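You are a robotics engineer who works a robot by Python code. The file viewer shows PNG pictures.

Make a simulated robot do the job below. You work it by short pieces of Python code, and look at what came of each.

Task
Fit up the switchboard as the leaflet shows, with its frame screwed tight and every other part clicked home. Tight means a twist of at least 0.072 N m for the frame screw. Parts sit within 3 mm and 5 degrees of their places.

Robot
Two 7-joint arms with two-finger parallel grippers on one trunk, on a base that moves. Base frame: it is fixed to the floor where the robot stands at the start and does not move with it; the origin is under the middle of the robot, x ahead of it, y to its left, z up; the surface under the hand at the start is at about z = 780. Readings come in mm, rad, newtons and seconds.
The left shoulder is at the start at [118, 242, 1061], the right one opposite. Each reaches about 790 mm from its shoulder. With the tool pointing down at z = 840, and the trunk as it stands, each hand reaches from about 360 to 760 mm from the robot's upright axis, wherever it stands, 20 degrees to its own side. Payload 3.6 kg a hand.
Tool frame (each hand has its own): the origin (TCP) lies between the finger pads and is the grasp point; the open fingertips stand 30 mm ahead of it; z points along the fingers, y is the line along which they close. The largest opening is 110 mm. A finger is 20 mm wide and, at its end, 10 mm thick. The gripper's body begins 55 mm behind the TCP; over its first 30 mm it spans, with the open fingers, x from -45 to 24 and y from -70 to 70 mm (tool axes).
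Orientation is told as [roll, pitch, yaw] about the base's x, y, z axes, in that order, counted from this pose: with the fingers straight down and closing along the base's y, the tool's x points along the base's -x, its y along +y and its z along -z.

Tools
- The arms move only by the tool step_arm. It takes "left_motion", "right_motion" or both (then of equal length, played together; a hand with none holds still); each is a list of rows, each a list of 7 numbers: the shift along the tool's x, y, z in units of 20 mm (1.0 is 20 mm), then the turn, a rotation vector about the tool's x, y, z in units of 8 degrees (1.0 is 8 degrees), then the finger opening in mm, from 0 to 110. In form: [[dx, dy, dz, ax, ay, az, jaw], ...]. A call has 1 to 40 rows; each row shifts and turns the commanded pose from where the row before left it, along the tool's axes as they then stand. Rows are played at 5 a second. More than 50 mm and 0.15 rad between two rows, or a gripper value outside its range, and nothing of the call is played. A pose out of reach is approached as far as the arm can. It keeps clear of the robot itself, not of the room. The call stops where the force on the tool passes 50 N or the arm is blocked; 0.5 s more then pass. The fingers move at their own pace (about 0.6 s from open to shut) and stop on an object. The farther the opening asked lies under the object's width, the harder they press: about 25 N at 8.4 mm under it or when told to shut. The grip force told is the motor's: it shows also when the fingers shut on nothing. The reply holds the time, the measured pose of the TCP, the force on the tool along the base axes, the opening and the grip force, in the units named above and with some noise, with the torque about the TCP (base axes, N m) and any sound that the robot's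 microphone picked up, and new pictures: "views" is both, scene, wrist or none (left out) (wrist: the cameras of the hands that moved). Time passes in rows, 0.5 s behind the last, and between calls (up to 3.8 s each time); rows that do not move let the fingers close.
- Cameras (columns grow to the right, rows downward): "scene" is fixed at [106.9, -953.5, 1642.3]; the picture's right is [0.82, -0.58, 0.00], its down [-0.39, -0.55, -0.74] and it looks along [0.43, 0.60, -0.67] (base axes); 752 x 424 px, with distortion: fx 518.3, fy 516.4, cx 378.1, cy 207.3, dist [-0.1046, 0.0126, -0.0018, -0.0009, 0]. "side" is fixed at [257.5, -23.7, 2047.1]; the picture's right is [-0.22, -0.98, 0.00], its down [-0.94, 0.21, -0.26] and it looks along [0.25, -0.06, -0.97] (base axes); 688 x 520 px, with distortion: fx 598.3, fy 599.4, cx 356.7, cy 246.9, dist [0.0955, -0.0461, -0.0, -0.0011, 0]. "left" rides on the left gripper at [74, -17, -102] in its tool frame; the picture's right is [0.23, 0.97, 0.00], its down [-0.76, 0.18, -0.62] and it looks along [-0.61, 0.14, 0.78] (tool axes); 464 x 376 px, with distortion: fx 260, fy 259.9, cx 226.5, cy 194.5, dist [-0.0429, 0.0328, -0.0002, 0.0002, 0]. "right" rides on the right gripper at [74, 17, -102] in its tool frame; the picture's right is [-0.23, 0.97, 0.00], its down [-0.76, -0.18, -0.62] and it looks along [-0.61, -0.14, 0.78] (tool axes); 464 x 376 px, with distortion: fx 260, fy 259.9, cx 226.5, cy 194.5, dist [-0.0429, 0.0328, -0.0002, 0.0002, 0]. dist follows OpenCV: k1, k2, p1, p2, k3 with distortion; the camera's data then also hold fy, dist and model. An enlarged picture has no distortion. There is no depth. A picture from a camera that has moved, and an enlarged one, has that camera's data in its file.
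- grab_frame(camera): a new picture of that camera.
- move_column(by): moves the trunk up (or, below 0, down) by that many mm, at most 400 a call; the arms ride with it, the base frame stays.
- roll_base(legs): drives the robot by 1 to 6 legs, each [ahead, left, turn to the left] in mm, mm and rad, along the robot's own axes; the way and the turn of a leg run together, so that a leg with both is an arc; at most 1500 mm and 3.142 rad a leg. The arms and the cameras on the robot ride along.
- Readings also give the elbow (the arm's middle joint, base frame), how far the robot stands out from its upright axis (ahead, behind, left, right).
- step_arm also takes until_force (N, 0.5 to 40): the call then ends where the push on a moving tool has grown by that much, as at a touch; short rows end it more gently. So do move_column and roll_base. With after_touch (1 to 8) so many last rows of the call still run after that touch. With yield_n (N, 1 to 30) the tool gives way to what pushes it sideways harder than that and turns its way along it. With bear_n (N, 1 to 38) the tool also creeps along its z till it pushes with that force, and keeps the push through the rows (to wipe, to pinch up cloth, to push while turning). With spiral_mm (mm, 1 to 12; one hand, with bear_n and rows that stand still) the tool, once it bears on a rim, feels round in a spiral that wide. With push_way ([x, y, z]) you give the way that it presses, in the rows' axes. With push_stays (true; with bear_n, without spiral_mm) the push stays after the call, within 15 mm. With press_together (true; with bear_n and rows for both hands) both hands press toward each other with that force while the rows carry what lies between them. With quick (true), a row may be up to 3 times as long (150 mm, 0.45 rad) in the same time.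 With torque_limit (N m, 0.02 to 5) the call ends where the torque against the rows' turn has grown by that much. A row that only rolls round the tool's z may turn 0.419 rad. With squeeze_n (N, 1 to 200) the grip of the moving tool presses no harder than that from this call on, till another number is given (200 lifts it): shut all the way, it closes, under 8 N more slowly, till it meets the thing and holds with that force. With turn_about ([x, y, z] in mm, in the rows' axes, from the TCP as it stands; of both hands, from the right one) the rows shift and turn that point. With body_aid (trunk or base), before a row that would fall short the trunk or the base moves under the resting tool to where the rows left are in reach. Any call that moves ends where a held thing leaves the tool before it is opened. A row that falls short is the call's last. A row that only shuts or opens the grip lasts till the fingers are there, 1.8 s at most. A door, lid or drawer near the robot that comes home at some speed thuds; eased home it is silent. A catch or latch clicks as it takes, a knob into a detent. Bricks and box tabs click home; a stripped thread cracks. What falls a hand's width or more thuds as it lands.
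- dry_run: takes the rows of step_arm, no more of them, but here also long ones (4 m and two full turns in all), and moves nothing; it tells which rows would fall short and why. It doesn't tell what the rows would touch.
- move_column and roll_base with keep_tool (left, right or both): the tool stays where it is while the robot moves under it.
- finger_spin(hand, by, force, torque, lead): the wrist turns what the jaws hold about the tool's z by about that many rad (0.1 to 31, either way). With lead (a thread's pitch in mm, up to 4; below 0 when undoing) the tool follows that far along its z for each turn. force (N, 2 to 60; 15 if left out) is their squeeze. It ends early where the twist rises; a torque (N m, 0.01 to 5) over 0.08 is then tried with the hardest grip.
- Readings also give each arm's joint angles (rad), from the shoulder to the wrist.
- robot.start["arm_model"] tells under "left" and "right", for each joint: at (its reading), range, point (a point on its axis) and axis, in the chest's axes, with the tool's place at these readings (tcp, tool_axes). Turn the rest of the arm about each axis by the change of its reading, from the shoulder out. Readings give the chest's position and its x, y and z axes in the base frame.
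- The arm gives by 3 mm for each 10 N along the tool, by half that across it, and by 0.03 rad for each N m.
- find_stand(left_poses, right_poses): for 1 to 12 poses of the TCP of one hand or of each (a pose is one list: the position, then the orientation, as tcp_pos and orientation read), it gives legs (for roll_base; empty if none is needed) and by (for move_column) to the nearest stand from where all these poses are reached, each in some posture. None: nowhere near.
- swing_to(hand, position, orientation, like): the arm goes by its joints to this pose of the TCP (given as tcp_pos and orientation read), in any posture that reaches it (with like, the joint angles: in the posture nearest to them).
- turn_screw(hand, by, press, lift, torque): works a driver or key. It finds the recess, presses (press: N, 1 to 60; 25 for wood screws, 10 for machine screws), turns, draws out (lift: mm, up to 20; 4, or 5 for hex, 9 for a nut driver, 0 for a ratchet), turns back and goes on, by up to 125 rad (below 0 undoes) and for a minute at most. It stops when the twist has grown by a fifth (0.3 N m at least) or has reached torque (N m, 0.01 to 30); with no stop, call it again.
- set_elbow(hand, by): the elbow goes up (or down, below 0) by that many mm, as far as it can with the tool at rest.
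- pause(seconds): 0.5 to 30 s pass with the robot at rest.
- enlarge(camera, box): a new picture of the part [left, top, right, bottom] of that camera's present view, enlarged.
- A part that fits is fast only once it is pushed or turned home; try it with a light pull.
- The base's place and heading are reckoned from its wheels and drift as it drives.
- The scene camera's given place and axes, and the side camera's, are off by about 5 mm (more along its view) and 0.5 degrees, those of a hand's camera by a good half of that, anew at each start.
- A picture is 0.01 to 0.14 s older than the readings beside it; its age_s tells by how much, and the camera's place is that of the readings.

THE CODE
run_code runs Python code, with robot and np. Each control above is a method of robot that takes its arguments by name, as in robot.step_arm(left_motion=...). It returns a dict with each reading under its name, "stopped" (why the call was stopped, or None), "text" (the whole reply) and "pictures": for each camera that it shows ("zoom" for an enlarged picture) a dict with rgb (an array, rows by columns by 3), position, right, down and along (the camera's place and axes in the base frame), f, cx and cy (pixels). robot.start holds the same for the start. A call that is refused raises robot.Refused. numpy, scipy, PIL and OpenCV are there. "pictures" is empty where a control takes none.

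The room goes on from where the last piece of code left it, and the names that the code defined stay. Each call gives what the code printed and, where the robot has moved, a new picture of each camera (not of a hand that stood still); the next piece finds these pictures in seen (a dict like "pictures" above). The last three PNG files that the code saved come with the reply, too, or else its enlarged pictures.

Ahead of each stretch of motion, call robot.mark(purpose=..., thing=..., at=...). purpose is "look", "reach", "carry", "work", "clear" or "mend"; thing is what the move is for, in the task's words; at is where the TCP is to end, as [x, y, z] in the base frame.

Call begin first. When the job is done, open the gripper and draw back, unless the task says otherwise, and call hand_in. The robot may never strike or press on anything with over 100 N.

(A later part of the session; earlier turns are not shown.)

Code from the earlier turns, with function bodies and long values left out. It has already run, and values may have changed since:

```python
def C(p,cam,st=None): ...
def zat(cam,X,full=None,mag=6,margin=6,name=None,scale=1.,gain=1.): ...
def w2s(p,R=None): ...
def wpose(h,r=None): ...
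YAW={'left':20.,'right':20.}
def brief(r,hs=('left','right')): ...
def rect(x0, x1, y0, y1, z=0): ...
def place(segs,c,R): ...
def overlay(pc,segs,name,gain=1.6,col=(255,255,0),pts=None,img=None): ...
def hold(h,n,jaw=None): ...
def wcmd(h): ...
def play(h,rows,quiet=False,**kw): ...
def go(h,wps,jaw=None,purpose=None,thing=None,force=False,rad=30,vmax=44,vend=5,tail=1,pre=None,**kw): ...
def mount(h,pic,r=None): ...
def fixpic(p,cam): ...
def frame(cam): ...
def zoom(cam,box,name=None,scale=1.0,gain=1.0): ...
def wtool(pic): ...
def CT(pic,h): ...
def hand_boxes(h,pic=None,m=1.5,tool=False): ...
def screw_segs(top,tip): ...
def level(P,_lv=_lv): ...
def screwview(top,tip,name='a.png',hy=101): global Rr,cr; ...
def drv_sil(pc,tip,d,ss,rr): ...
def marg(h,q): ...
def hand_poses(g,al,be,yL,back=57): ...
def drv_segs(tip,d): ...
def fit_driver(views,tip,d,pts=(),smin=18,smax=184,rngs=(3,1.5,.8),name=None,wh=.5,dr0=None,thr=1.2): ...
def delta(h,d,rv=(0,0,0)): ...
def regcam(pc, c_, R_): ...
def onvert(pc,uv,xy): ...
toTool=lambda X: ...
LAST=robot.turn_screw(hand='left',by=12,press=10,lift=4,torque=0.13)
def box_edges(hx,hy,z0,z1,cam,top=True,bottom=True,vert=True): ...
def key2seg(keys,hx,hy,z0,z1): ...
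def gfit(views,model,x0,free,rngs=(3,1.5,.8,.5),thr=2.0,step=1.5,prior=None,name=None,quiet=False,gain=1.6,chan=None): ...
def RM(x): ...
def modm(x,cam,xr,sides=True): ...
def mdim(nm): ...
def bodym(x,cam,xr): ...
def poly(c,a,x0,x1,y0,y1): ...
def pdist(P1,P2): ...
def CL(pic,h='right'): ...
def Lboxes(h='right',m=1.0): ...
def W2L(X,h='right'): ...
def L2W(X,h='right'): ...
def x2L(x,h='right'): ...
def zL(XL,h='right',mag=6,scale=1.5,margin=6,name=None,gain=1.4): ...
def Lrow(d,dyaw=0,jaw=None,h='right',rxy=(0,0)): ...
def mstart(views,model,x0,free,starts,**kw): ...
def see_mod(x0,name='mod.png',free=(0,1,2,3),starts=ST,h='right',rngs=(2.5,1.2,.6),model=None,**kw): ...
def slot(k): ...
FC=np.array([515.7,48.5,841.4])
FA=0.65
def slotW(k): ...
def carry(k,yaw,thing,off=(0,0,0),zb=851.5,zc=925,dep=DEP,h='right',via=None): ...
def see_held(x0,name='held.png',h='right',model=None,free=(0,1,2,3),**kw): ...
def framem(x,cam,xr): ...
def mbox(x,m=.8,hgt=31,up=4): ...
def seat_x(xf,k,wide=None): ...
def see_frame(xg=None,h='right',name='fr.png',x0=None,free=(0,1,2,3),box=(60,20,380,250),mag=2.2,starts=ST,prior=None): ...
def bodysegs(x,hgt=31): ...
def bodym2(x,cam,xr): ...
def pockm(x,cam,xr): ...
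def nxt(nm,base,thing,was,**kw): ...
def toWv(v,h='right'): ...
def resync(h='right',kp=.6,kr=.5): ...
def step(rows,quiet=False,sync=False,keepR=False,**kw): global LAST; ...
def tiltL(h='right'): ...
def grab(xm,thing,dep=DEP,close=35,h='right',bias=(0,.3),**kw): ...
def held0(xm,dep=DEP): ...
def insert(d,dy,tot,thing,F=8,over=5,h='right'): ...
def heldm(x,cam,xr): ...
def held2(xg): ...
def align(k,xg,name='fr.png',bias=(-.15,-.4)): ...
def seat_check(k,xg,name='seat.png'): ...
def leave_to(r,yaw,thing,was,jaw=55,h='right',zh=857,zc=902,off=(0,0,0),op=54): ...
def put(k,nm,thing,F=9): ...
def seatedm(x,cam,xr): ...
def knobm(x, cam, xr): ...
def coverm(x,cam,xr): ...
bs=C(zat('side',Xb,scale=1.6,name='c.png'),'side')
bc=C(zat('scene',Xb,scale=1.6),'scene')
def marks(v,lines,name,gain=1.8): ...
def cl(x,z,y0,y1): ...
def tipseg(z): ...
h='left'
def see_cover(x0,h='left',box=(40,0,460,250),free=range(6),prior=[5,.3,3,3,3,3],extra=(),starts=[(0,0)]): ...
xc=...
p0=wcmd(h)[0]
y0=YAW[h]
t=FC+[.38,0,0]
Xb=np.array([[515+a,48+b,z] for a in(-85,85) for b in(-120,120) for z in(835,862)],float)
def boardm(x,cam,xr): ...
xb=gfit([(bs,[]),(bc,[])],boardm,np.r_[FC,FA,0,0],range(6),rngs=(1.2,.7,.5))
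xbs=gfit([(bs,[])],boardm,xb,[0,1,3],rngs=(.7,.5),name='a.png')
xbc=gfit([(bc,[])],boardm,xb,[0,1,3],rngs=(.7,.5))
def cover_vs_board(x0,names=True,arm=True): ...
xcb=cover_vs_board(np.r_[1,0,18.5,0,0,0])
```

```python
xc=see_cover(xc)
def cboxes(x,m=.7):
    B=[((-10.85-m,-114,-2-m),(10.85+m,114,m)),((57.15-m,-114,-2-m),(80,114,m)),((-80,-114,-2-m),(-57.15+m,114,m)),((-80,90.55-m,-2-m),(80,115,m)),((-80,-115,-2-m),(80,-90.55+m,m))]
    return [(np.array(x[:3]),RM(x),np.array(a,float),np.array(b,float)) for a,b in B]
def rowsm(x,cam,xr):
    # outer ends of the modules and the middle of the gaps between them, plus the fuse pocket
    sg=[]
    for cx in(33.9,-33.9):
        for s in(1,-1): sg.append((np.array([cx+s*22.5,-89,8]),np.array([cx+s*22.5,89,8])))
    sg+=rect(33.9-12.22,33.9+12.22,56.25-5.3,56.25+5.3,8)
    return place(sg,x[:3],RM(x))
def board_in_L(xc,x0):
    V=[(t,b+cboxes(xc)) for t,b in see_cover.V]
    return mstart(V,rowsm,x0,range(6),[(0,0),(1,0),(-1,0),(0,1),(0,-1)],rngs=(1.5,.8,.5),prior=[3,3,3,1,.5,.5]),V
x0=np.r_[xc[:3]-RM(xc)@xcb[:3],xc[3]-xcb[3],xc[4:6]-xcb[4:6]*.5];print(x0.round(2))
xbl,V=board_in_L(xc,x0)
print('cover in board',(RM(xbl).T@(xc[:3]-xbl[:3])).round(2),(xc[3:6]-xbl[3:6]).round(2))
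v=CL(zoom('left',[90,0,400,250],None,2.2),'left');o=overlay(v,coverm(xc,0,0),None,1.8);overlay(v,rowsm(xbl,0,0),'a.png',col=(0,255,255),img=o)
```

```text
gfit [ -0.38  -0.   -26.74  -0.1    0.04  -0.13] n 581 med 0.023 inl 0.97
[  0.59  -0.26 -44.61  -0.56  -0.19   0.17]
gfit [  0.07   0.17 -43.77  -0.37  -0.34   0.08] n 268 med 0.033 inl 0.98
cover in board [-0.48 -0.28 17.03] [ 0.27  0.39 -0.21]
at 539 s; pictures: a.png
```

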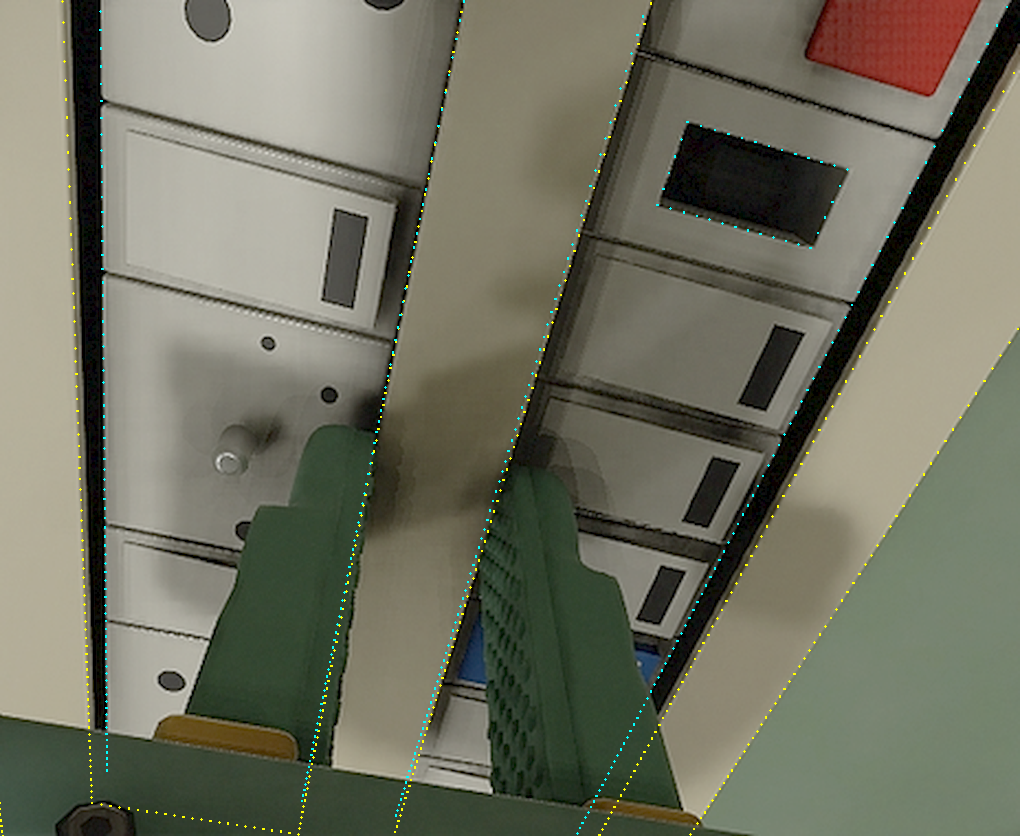

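```python
robot.mark(purpose='carry',thing='cover plate',at=[float(v) for v in w2s(L2W([.55,-.25,-5.6],h))])
play(h,Lrow((.55,-.25,-2.0),-.35,h=h,rxy=(-.35,.22))+Lrow((0,0,-1.5),h=h)+Lrow((0,0,-.7),h=h)+hold(h,2))
def cover_state(zguess):
    global xc,xbl,xcb
    xc=see_cover(xc);x0=np.r_[xc[:3]-[0,0,zguess],xc[3:6]];xbl,V=board_in_L(xc,x0)
    rel=RM(xbl).T@(xc[:3]-xbl[:3]);print('HAND cover in board',rel.round(2),(xc[3:6]-xbl[3:6]).round(2))
    xcb=cover_vs_board(np.r_[0,0,zguess+.5,0,0,0])
    y=xcb.copy();y[2]=rel[2];y[4:6]=xc[4:6]-xbl[4:6];print('side, z from hand');gfit(cover_vs_board.V[:1],coverm,y,[0,1,3],rngs=(.8,.5,.4))
cover_state(12.8)
```

```text
left lag [-0.57  0.91 -1.2 ] [0.18 0.07 0.17]
left W [516.05  49.16 880.6 ] ori [ -0.29  -0.17 -89.35] F [-0.5, 0.7, -1.3] [-0.02, 0.06, -0.76] T [0.0, 0.02, 0.01] w 20.7 g 24.7 q [ 2.07  0.2  -1.79  1.69  2.27 -1.64  0.23]
t 540.4 stopped None ["left joints allow a turn about the tool's z of: [3.84, -3.491]"] chest [130.3, -3.7, 1065.6]
gfit [ -0.33  -0.   -26.74  -0.09   0.03  -0.08] n 587 med 0.033 inl 0.99
gfit [ -0.19   0.78 -39.35  -0.29   0.04  -0.24] n 263 med 0.030 inl 0.98
HAND cover in board [-0.08 -0.77 12.6 ] [ 0.2  -0.02  0.15]
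gfit [-0.29 -0.2  13.72  0.29  0.15 -0.26] n 1198 med 0.063 inl 0.75
side, z from hand
gfit [-0.22 -0.23 12.6   0.27 -0.02  0.15] n 384 med 0.031 inl 0.88
at 540 s; pictures: scene, left, side, c0.png, c1.png
```

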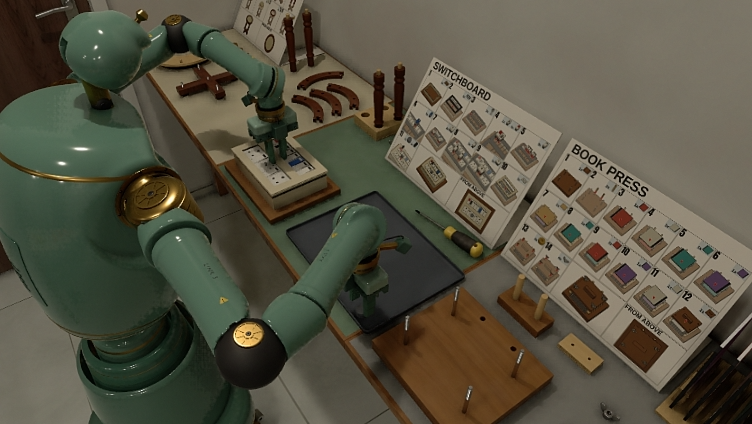

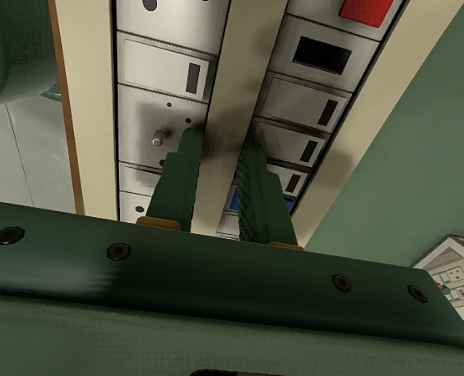

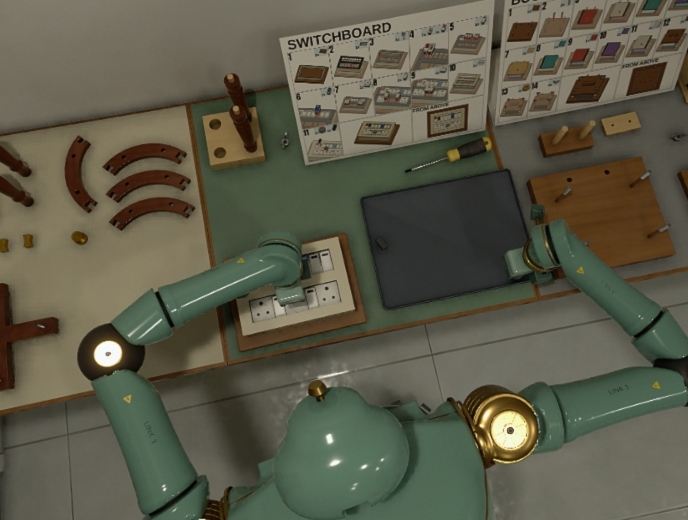

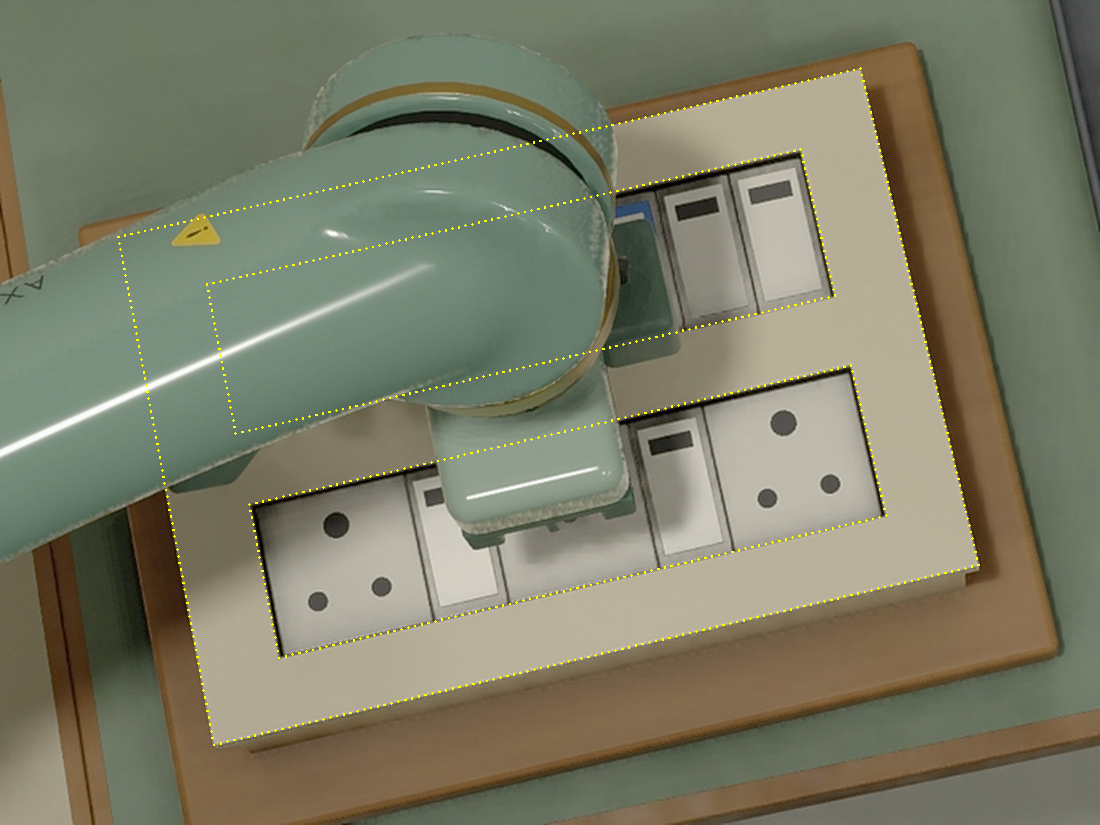

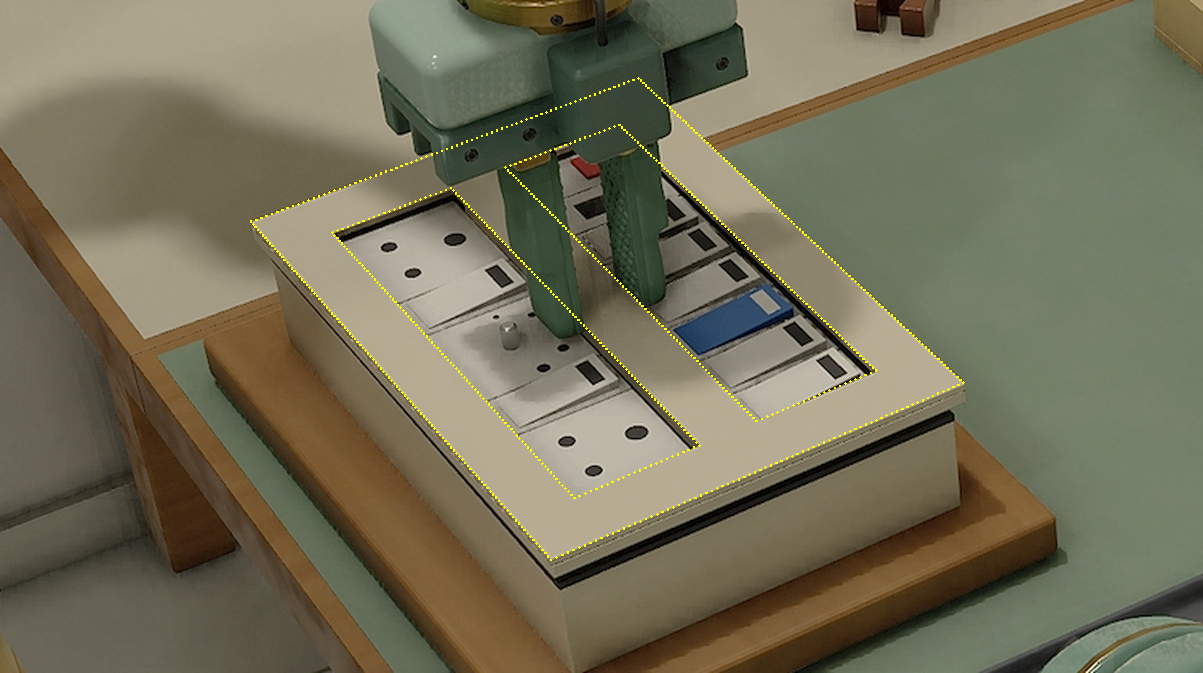

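```python
play(h,Lrow((.15,.15,-.7),-.3,h=h)+Lrow((0,0,-.4),h=h)+hold(h,2))
cover_state(11.6)
```

```text
left lag [-0.62  0.87 -0.3 ] [ 0.12 -0.04  0.01]
left W [516.15  49.26 880.4 ] ori [ -0.17  -0.23 -89.81] F [0.7, -0.2, 1.2] [0.72, -0.98, 0.96] T [-0.04, -0.08, -0.05] w 20.7 g 24.9 q [ 2.07  0.2  -1.79  1.69  2.26 -1.64  0.22]
t 541.3 stopped None ["left joints allow a turn about the tool's z of: [3.84, -3.491]"] chest [130.3, -3.8, 1065.6]
gfit [ -0.36  -0.   -26.76  -0.09   0.03  -0.13] n 586 med 0.040 inl 0.97
gfit [ -0.46   0.71 -39.16   0.24   0.1   -0.38] n 311 med 0.036 inl 0.98
HAND cover in board [ 0.18 -0.69 12.4 ] [-0.33 -0.07  0.25]
gfit [-0.05 -0.16 12.8  -0.34 -0.16 -0.46] n 1165 med 0.094 inl 0.78
side, z from hand
gfit [-0.16 -0.18 12.4  -0.28 -0.07  0.25] n 383 med 0.024 inl 0.92
at 541 s; pictures: scene, side, c0.png, c1.png
```

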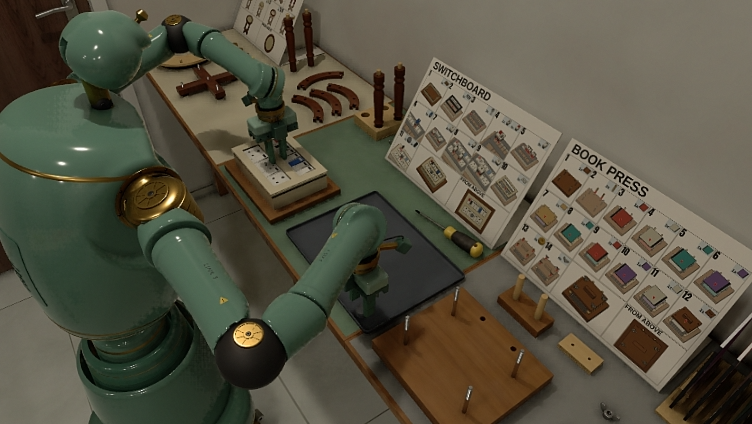

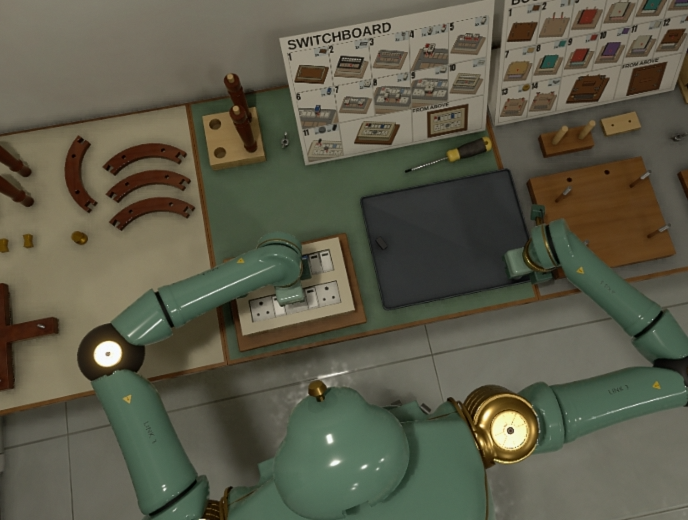

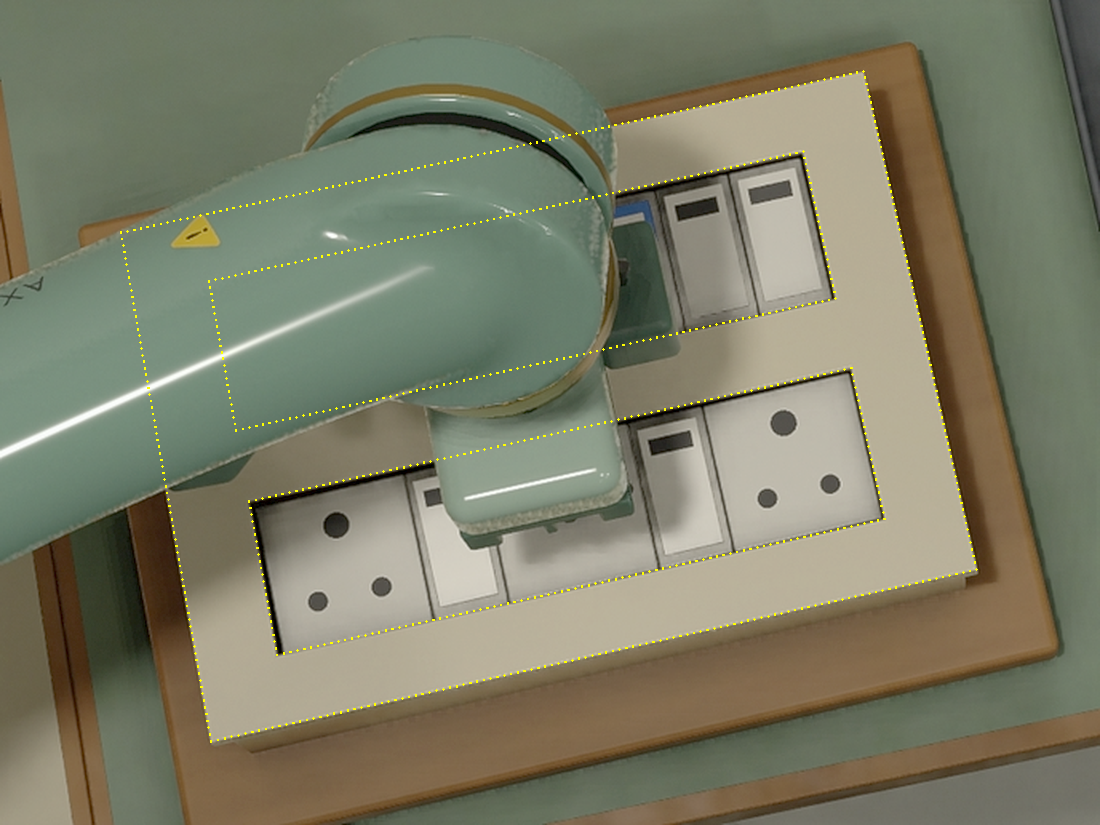

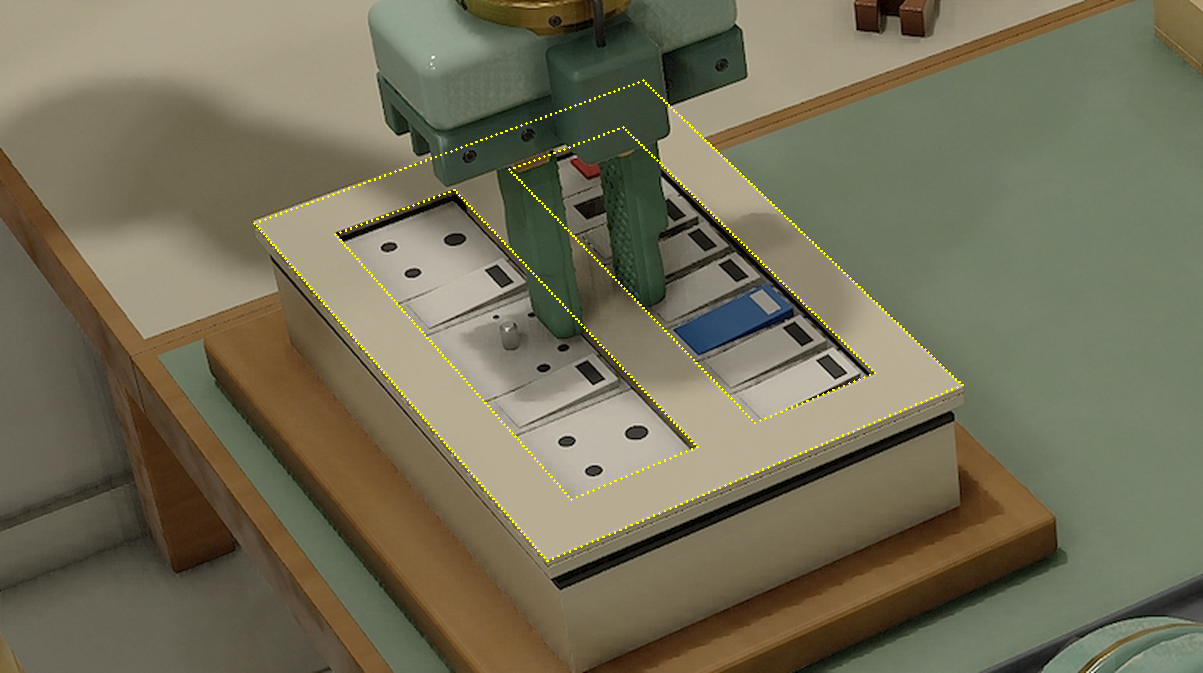

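```python
play(h,Lrow((0,.1,.5),.33,h=h)+hold(h,2))
cover_state(12.5)
```

```text
left lag [-0.52  0.97 -0.9 ] [0.12 0.01 0.14]
left W [516.25  49.46 880.3 ] ori [ -0.23  -0.23 -89.35] F [-0.2, -0.1, -0.2] [0.15, 0.28, -0.79] T [0.02, 0.0, -0.01] w 20.7 g 25.1 q [ 2.07  0.2  -1.79  1.69  2.26 -1.64  0.23]
t 542.0 stopped None ["left joints allow a turn about the tool's z of: [3.84, -3.491]"] chest [130.3, -3.7, 1065.6]
gfit [ -0.31  -0.   -26.74  -0.1    0.03  -0.06] n 582 med 0.034 inl 0.99
gfit [  0.01   0.14 -39.21  -0.24   0.08  -0.2 ] n 265 med 0.036 inl 0.98
HAND cover in board [-0.27 -0.12 12.47] [ 0.14 -0.05  0.14]
gfit [-0.65  0.44 13.43  0.22  0.11 -0.3 ] n 1246 med 0.087 inl 0.79
side, z from hand
gfit [-0.54  0.4  12.47  0.21 -0.05  0.14] n 436 med 0.039 inl 0.98
at 542 s; pictures: scene, side, c0.png, c1.png
```

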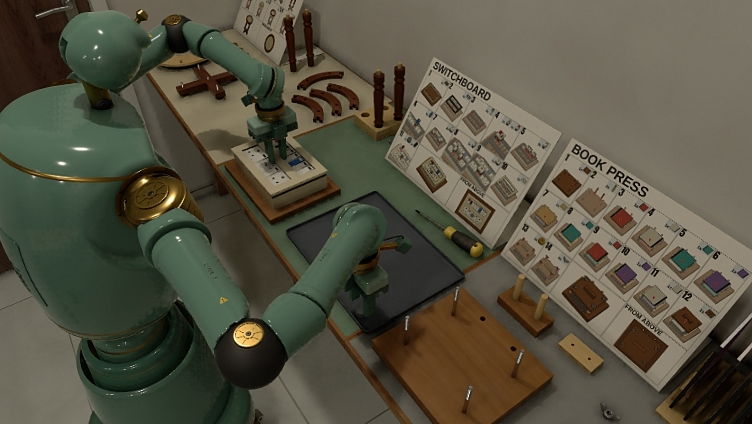

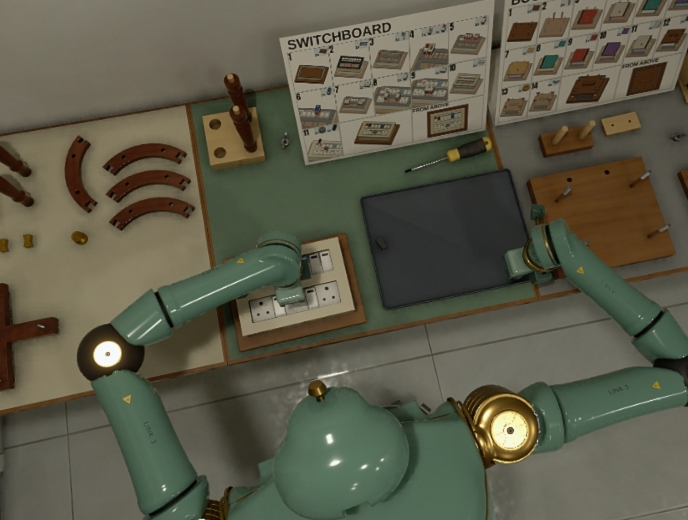

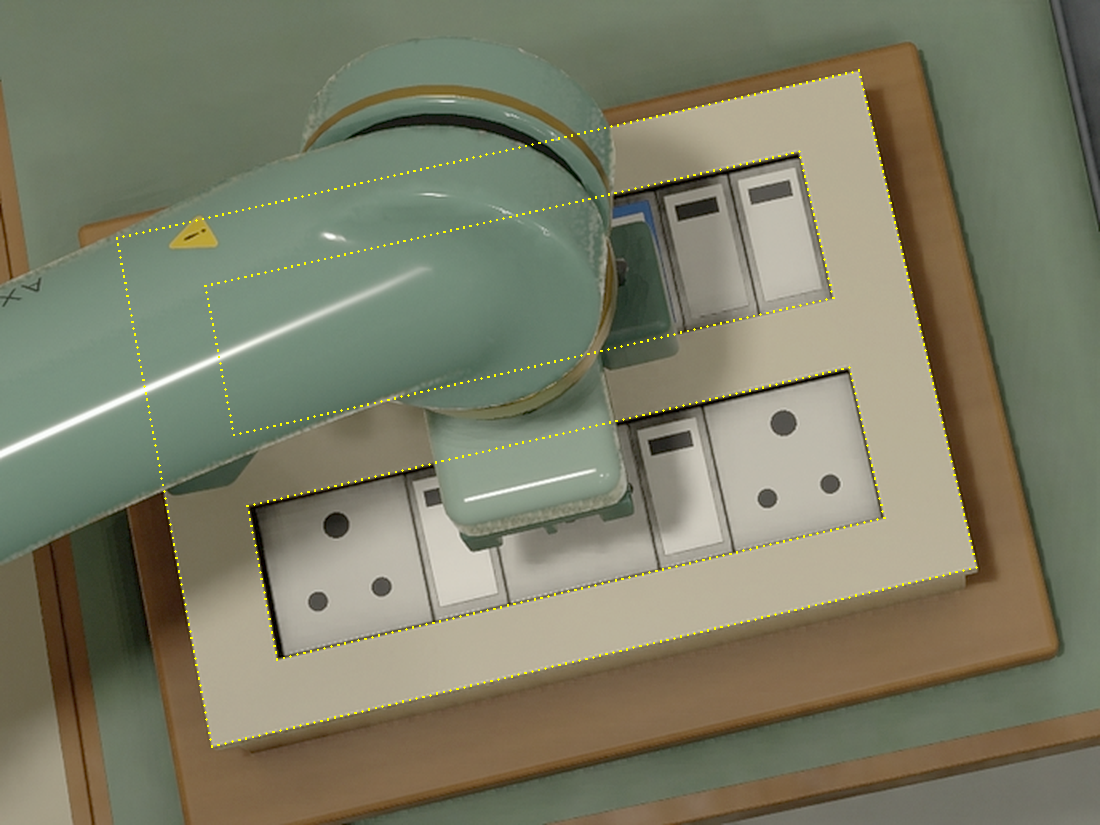

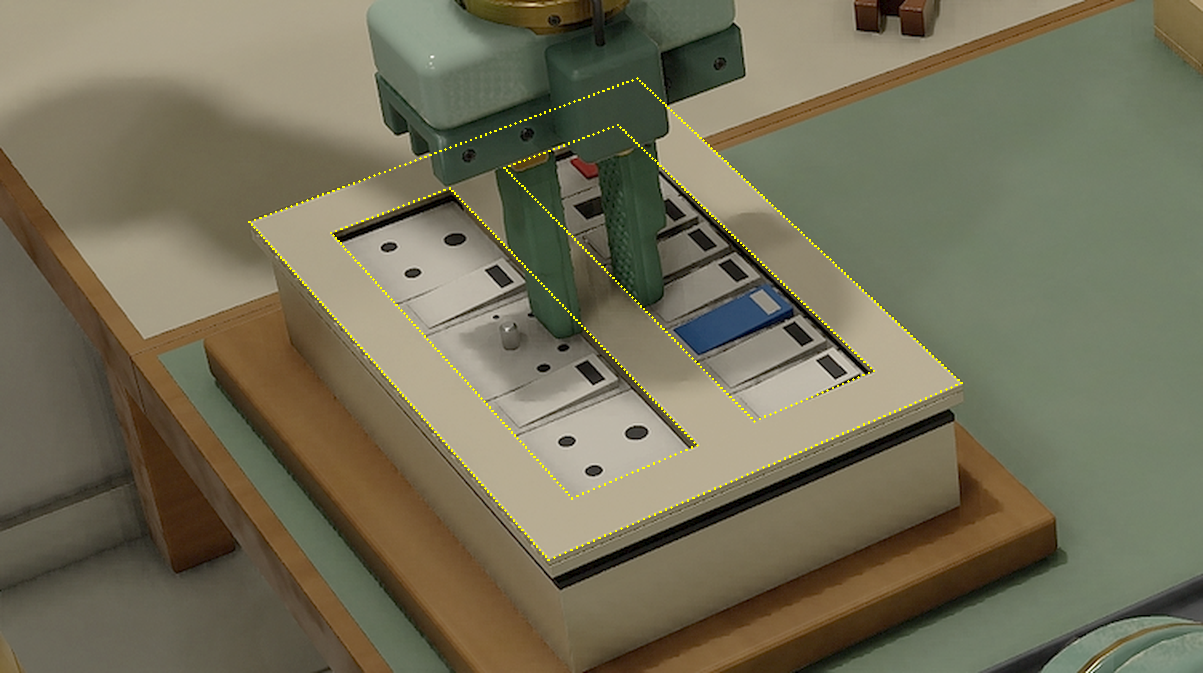

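```python
play(h,Lrow((.3,-.3,0),-.1,h=h)+hold(h,2))
cover_state(12.5)
```

```text
left lag [-0.72  1.26 -0.9 ] [0.12 0.01 0.24]
left W [516.35  49.46 880.3 ] ori [ -0.23  -0.23 -89.35] F [0.0, 0.4, -1.8] [0.21, 0.15, -0.74] T [-0.01, -0.04, -0.03] w 20.7 g 24.5 q [ 2.07  0.2  -1.79  1.69  2.26 -1.64  0.23]
t 542.7 stopped None ["left joints allow a turn about the tool's z of: [3.84, -3.491]"] chest [130.3, -3.6, 1065.6]
gfit [ -0.32  -0.   -26.74  -0.1    0.03  -0.07] n 584 med 0.035 inl 0.99
gfit [ -0.09   0.1  -39.23  -0.26   0.06  -0.18] n 265 med 0.036 inl 0.98
HAND cover in board [-0.18 -0.09 12.49] [ 0.16 -0.03  0.11]
gfit [-0.54  0.47 13.47  0.24  0.11 -0.29] n 1239 med 0.089 inl 0.79
side, z from hand
gfit [-0.43  0.43 12.49  0.23 -0.03  0.11] n 438 med 0.045 inl 0.95
at 543 s; pictures: scene, side, c0.png, c1.png
```

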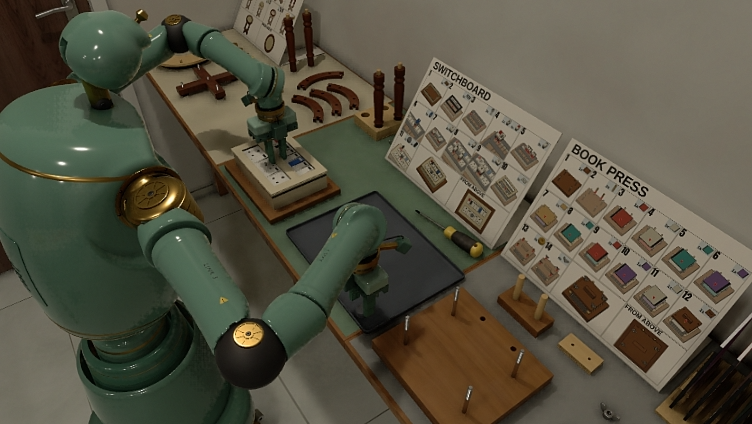

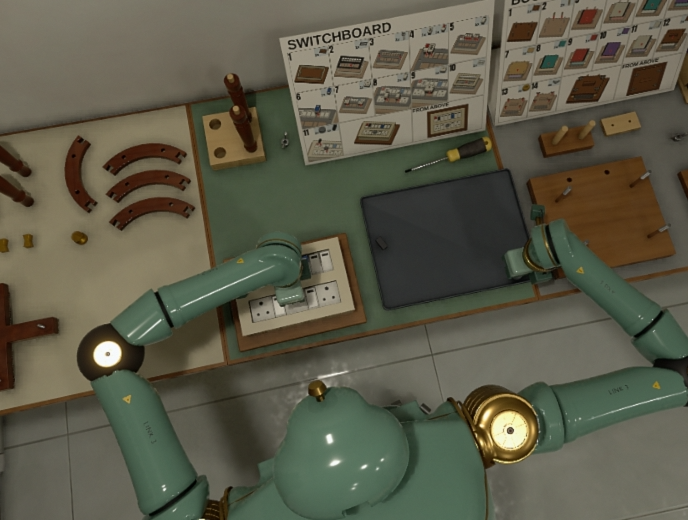

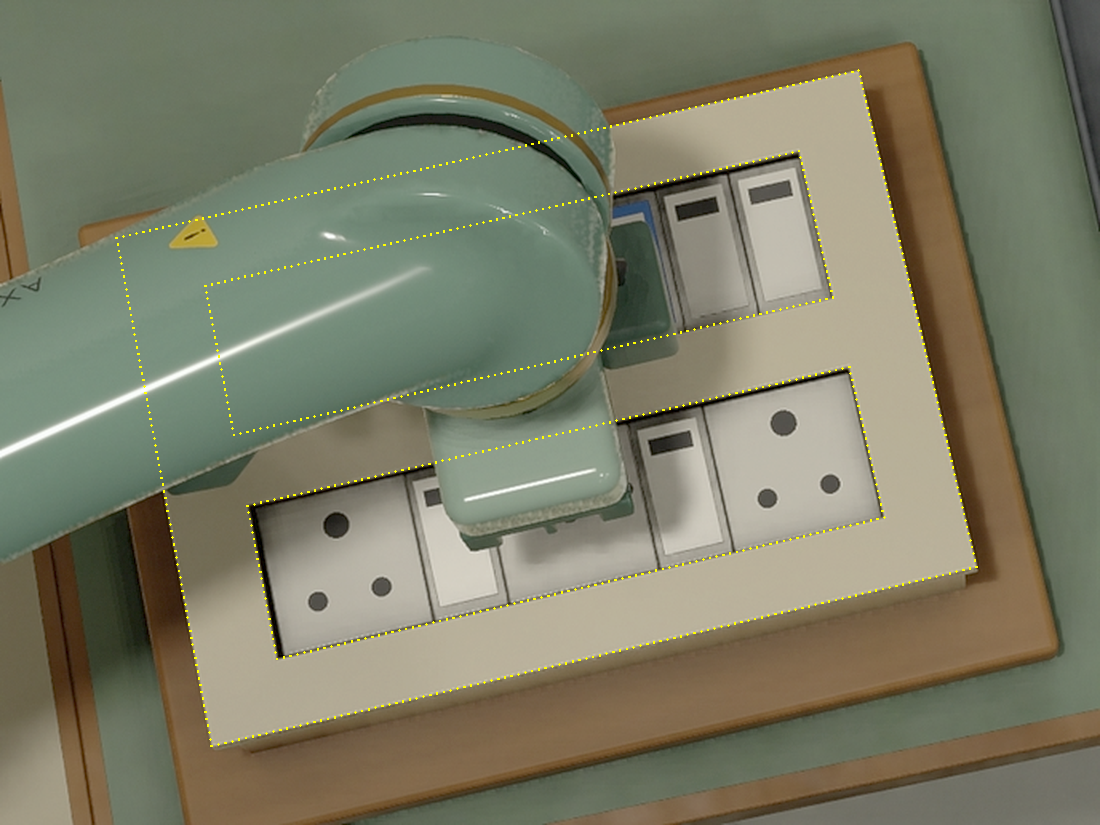

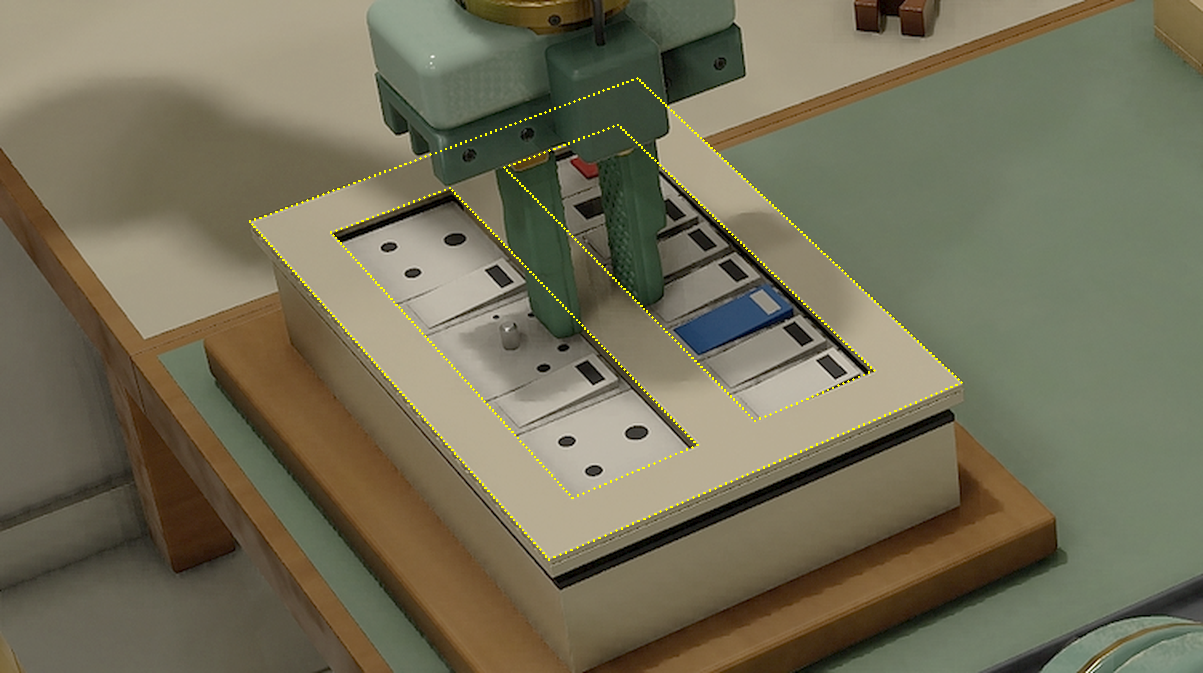

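```python
play(h,Lrow((.2,-.3,0),-.1,h=h)+hold(h,2))
cover_state(12.5)
rel=RM(xbl).T@(xc[:3]-xbl[:3]);ex=(rel[0]+xcb[0]+.1)/2;ea=((xc[3]-xbl[3])+xcb[3])/2;worst=abs(ex)+abs(np.radians(ea))*90;print('worst x',worst,'y',xcb[1])
if worst<.55 and abs(xcb[1])<.6:
    robot.mark(purpose='clear',thing='cover plate',at=[float(v) for v in w2s(L2W([0,0,4],h))])
    r=play(h,hold(h,1,26)+Lrow((0,0,4),jaw=26,h=h)+hold(h,1,26))
    xcb=cover_vs_board(np.r_[0,0,7,0,0,0])
```

```text
left lag [-0.83  1.36 -1.  ] [ 0.29  0.01 -0.12]
left W [516.45  49.26 880.2 ] ori [ -0.23  -0.06 -89.81] F [-1.7, 1.4, 1.4] [-0.44, 1.6, 0.99] T [0.0, 0.02, 0.04] w 20.7 g 24.9 q [ 2.07  0.2  -1.79  1.69  2.26 -1.64  0.23]
t 543.5 stopped None ["left joints allow a turn about the tool's z of: [3.84, -3.491]"] chest [130.0, -3.5, 1065.7]
gfit [ -0.32  -0.   -26.75  -0.1    0.03  -0.07] n 585 med 0.038 inl 0.99
gfit [ -0.23   0.22 -39.1    0.03  -0.06  -0.12] n 263 med 0.034 inl 0.98
HAND cover in board [-0.07 -0.23 12.35] [-0.13  0.09  0.04]
gfit [-0.39  0.32 13.23  0.    0.18 -0.43] n 1231 med 0.093 inl 0.77
side, z from hand
gfit [-0.32  0.27 12.35 -0.04  0.09  0.04] n 438 med 0.041 inl 0.90
worst x 0.27929615585668655 y 0.31804976598418805
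left lag [-1.34 -2.06 -0.5 ] [ 0.29  0.01 -0.12]
left W [515.95  45.86 884.7 ] ori [ -0.23  -0.06 -89.81] F [0.0, 0.1, -0.1]  T [-0.01, -0.01, -0.02] w 26.0 g 0.2 q [ 2.08  0.2  -1.79  1.68  2.28 -1.65  0.23]
t 544.5 stopped None ["left joints allow a turn about the tool's z of: [3.84, -3.491]"] chest [130.2, -3.7, 1065.6]
gfit [-0.93  0.15  8.11  0.1   0.13 -0.48] n 1242 med 0.051 inl 0.85
at 544 s; pictures: scene, left, side, c0.png, c1.png
```

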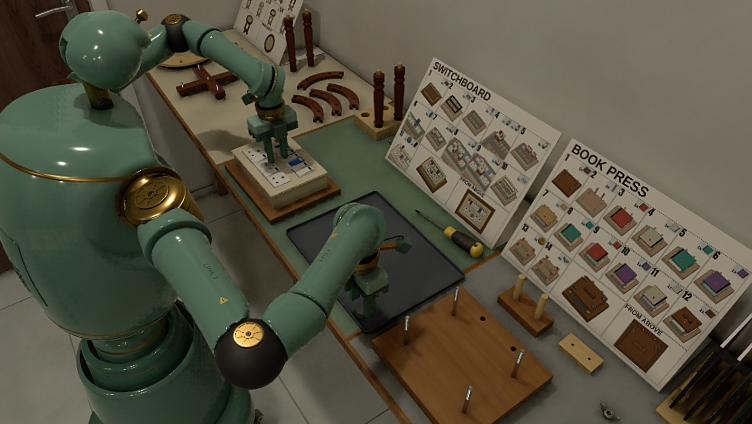

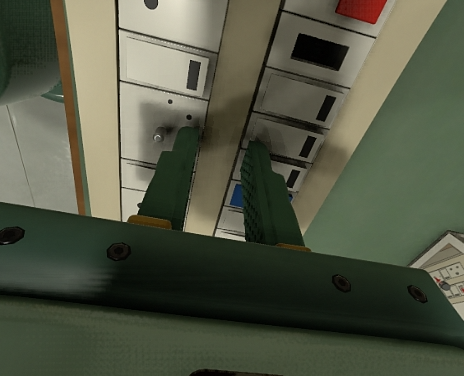

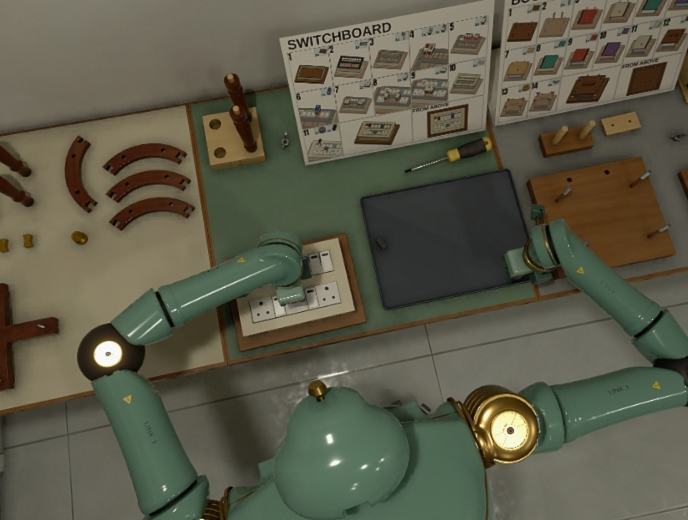

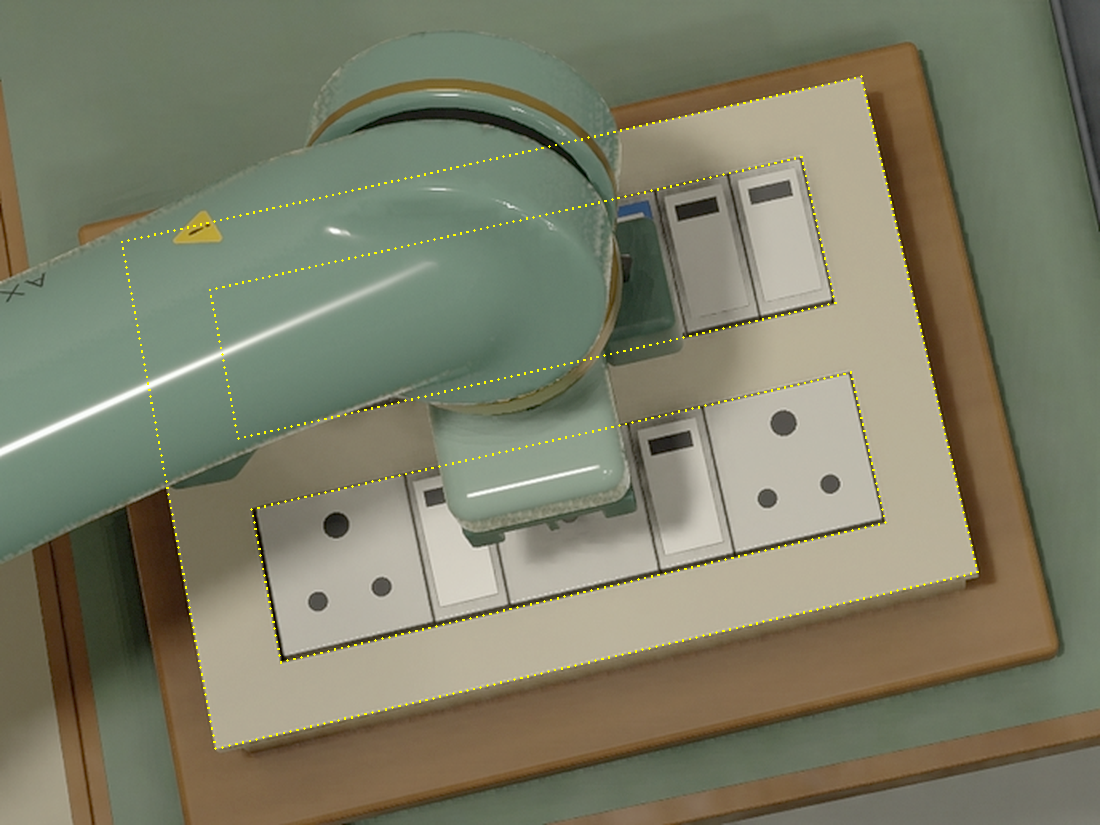

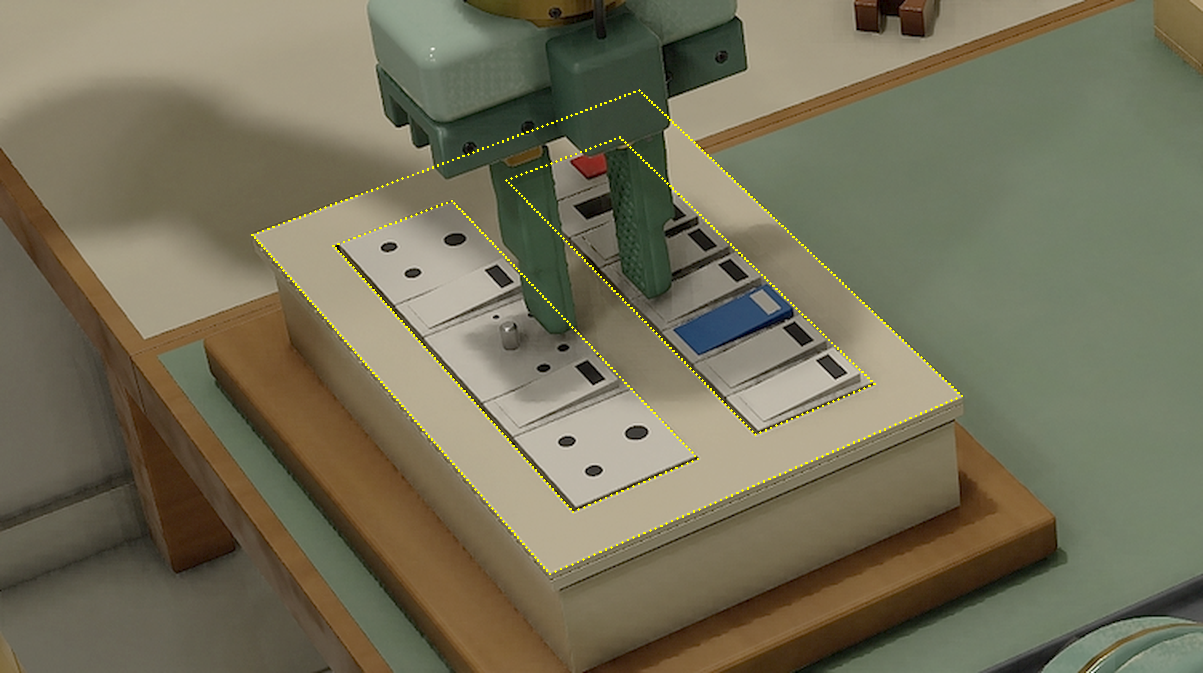

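```python
xc1=see_cover(np.r_[-.3,0,-36,0,xc[4:6]],starts=[(0,0),(1,0),(-1,0),(0,0,1.5),(0,0,-1.5)],extra=())
xb1=mstart(see_cover.V,rowsm,np.r_[0,0,-43.3,0,xbl[4:6]],range(6),[(0,0),(1,0),(-1,0),(0,2),(0,-2)],rngs=(1.5,.8,.5),prior=[3,3,3,1,.5,.5])
v=CL(zoom('left',[90,0,400,250],None,2.2),'left');o=overlay(v,coverm(xc1,0,0),None,1.8);overlay(v,rowsm(xb1,0,0),'a.png',col=(0,255,255),img=o)
```

```text
gfit [ -1.04   0.   -35.72   0.11  -0.04  -0.47] n 658 med 0.042 inl 0.95
gfit [ -0.06   1.24 -42.92   0.11  -0.16   0.69] n 490 med 0.052 inl 0.96
at 544 s; pictures: a.png
```

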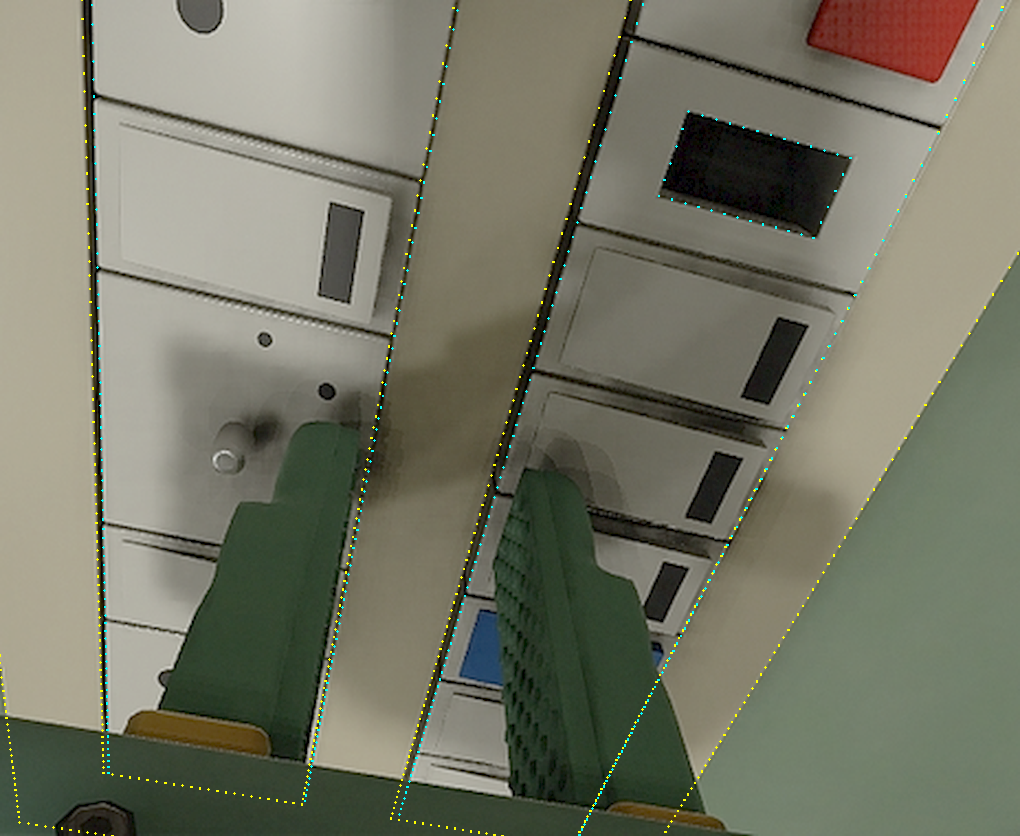

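```python
robot.mark(purpose='work',thing='cover plate',at=[float(v) for v in w2s(L2W([-.3,1,-7.5],h))])
play(h,Lrow((-.3,1,0),jaw=8,h=h)+Lrow((0,0,-1.5),jaw=0,h=h)+hold(h,1,0),quiet=True);z0=wpose(h)[0][2]
r=play(h,Lrow((0,0,-3),h=h)+Lrow((0,0,-1.3),h=h)*8,until_force=14,keepR=True);print('down',z0-wpose(h)[0][2])
xcb=cover_vs_board(np.r_[0,0,7,0,0,0])
```

```text
left lag [0. 0. 0.] [ 0.24 -0.27 -0.18]
left W [517.05  49.26 878.8 ] ori [  0.06  -0.11 -89.87] F [1.2, -0.8, 2.7]  T [-0.06, -0.04, -0.02] w 0.0 g 19.1 q [ 2.06  0.2  -1.79  1.69  2.25 -1.64  0.23]
t 547.5 stopped stopped in row 9 (left hand): the force on the tool changed by as much as was asked; the commanded pose now lies on the row's line, as far along as the tool got ["left joints allow a turn about the tool's z of: [3.84, -3.491]", 'heard: snap', "stopped in row 9 (left hand): the force on the tool changed by as much as was asked; the commanded pose now lies on the row's line, as far along as the tool got"] chest [130.2, -3.7, 1065.5]
down 4.2000000000000455
gfit [-0.39 -0.1   8.17  0.12  0.2  -0.48] n 1181 med 0.056 inl 0.83
at 547 s; pictures: scene, left, side, c0.png, c1.png
```

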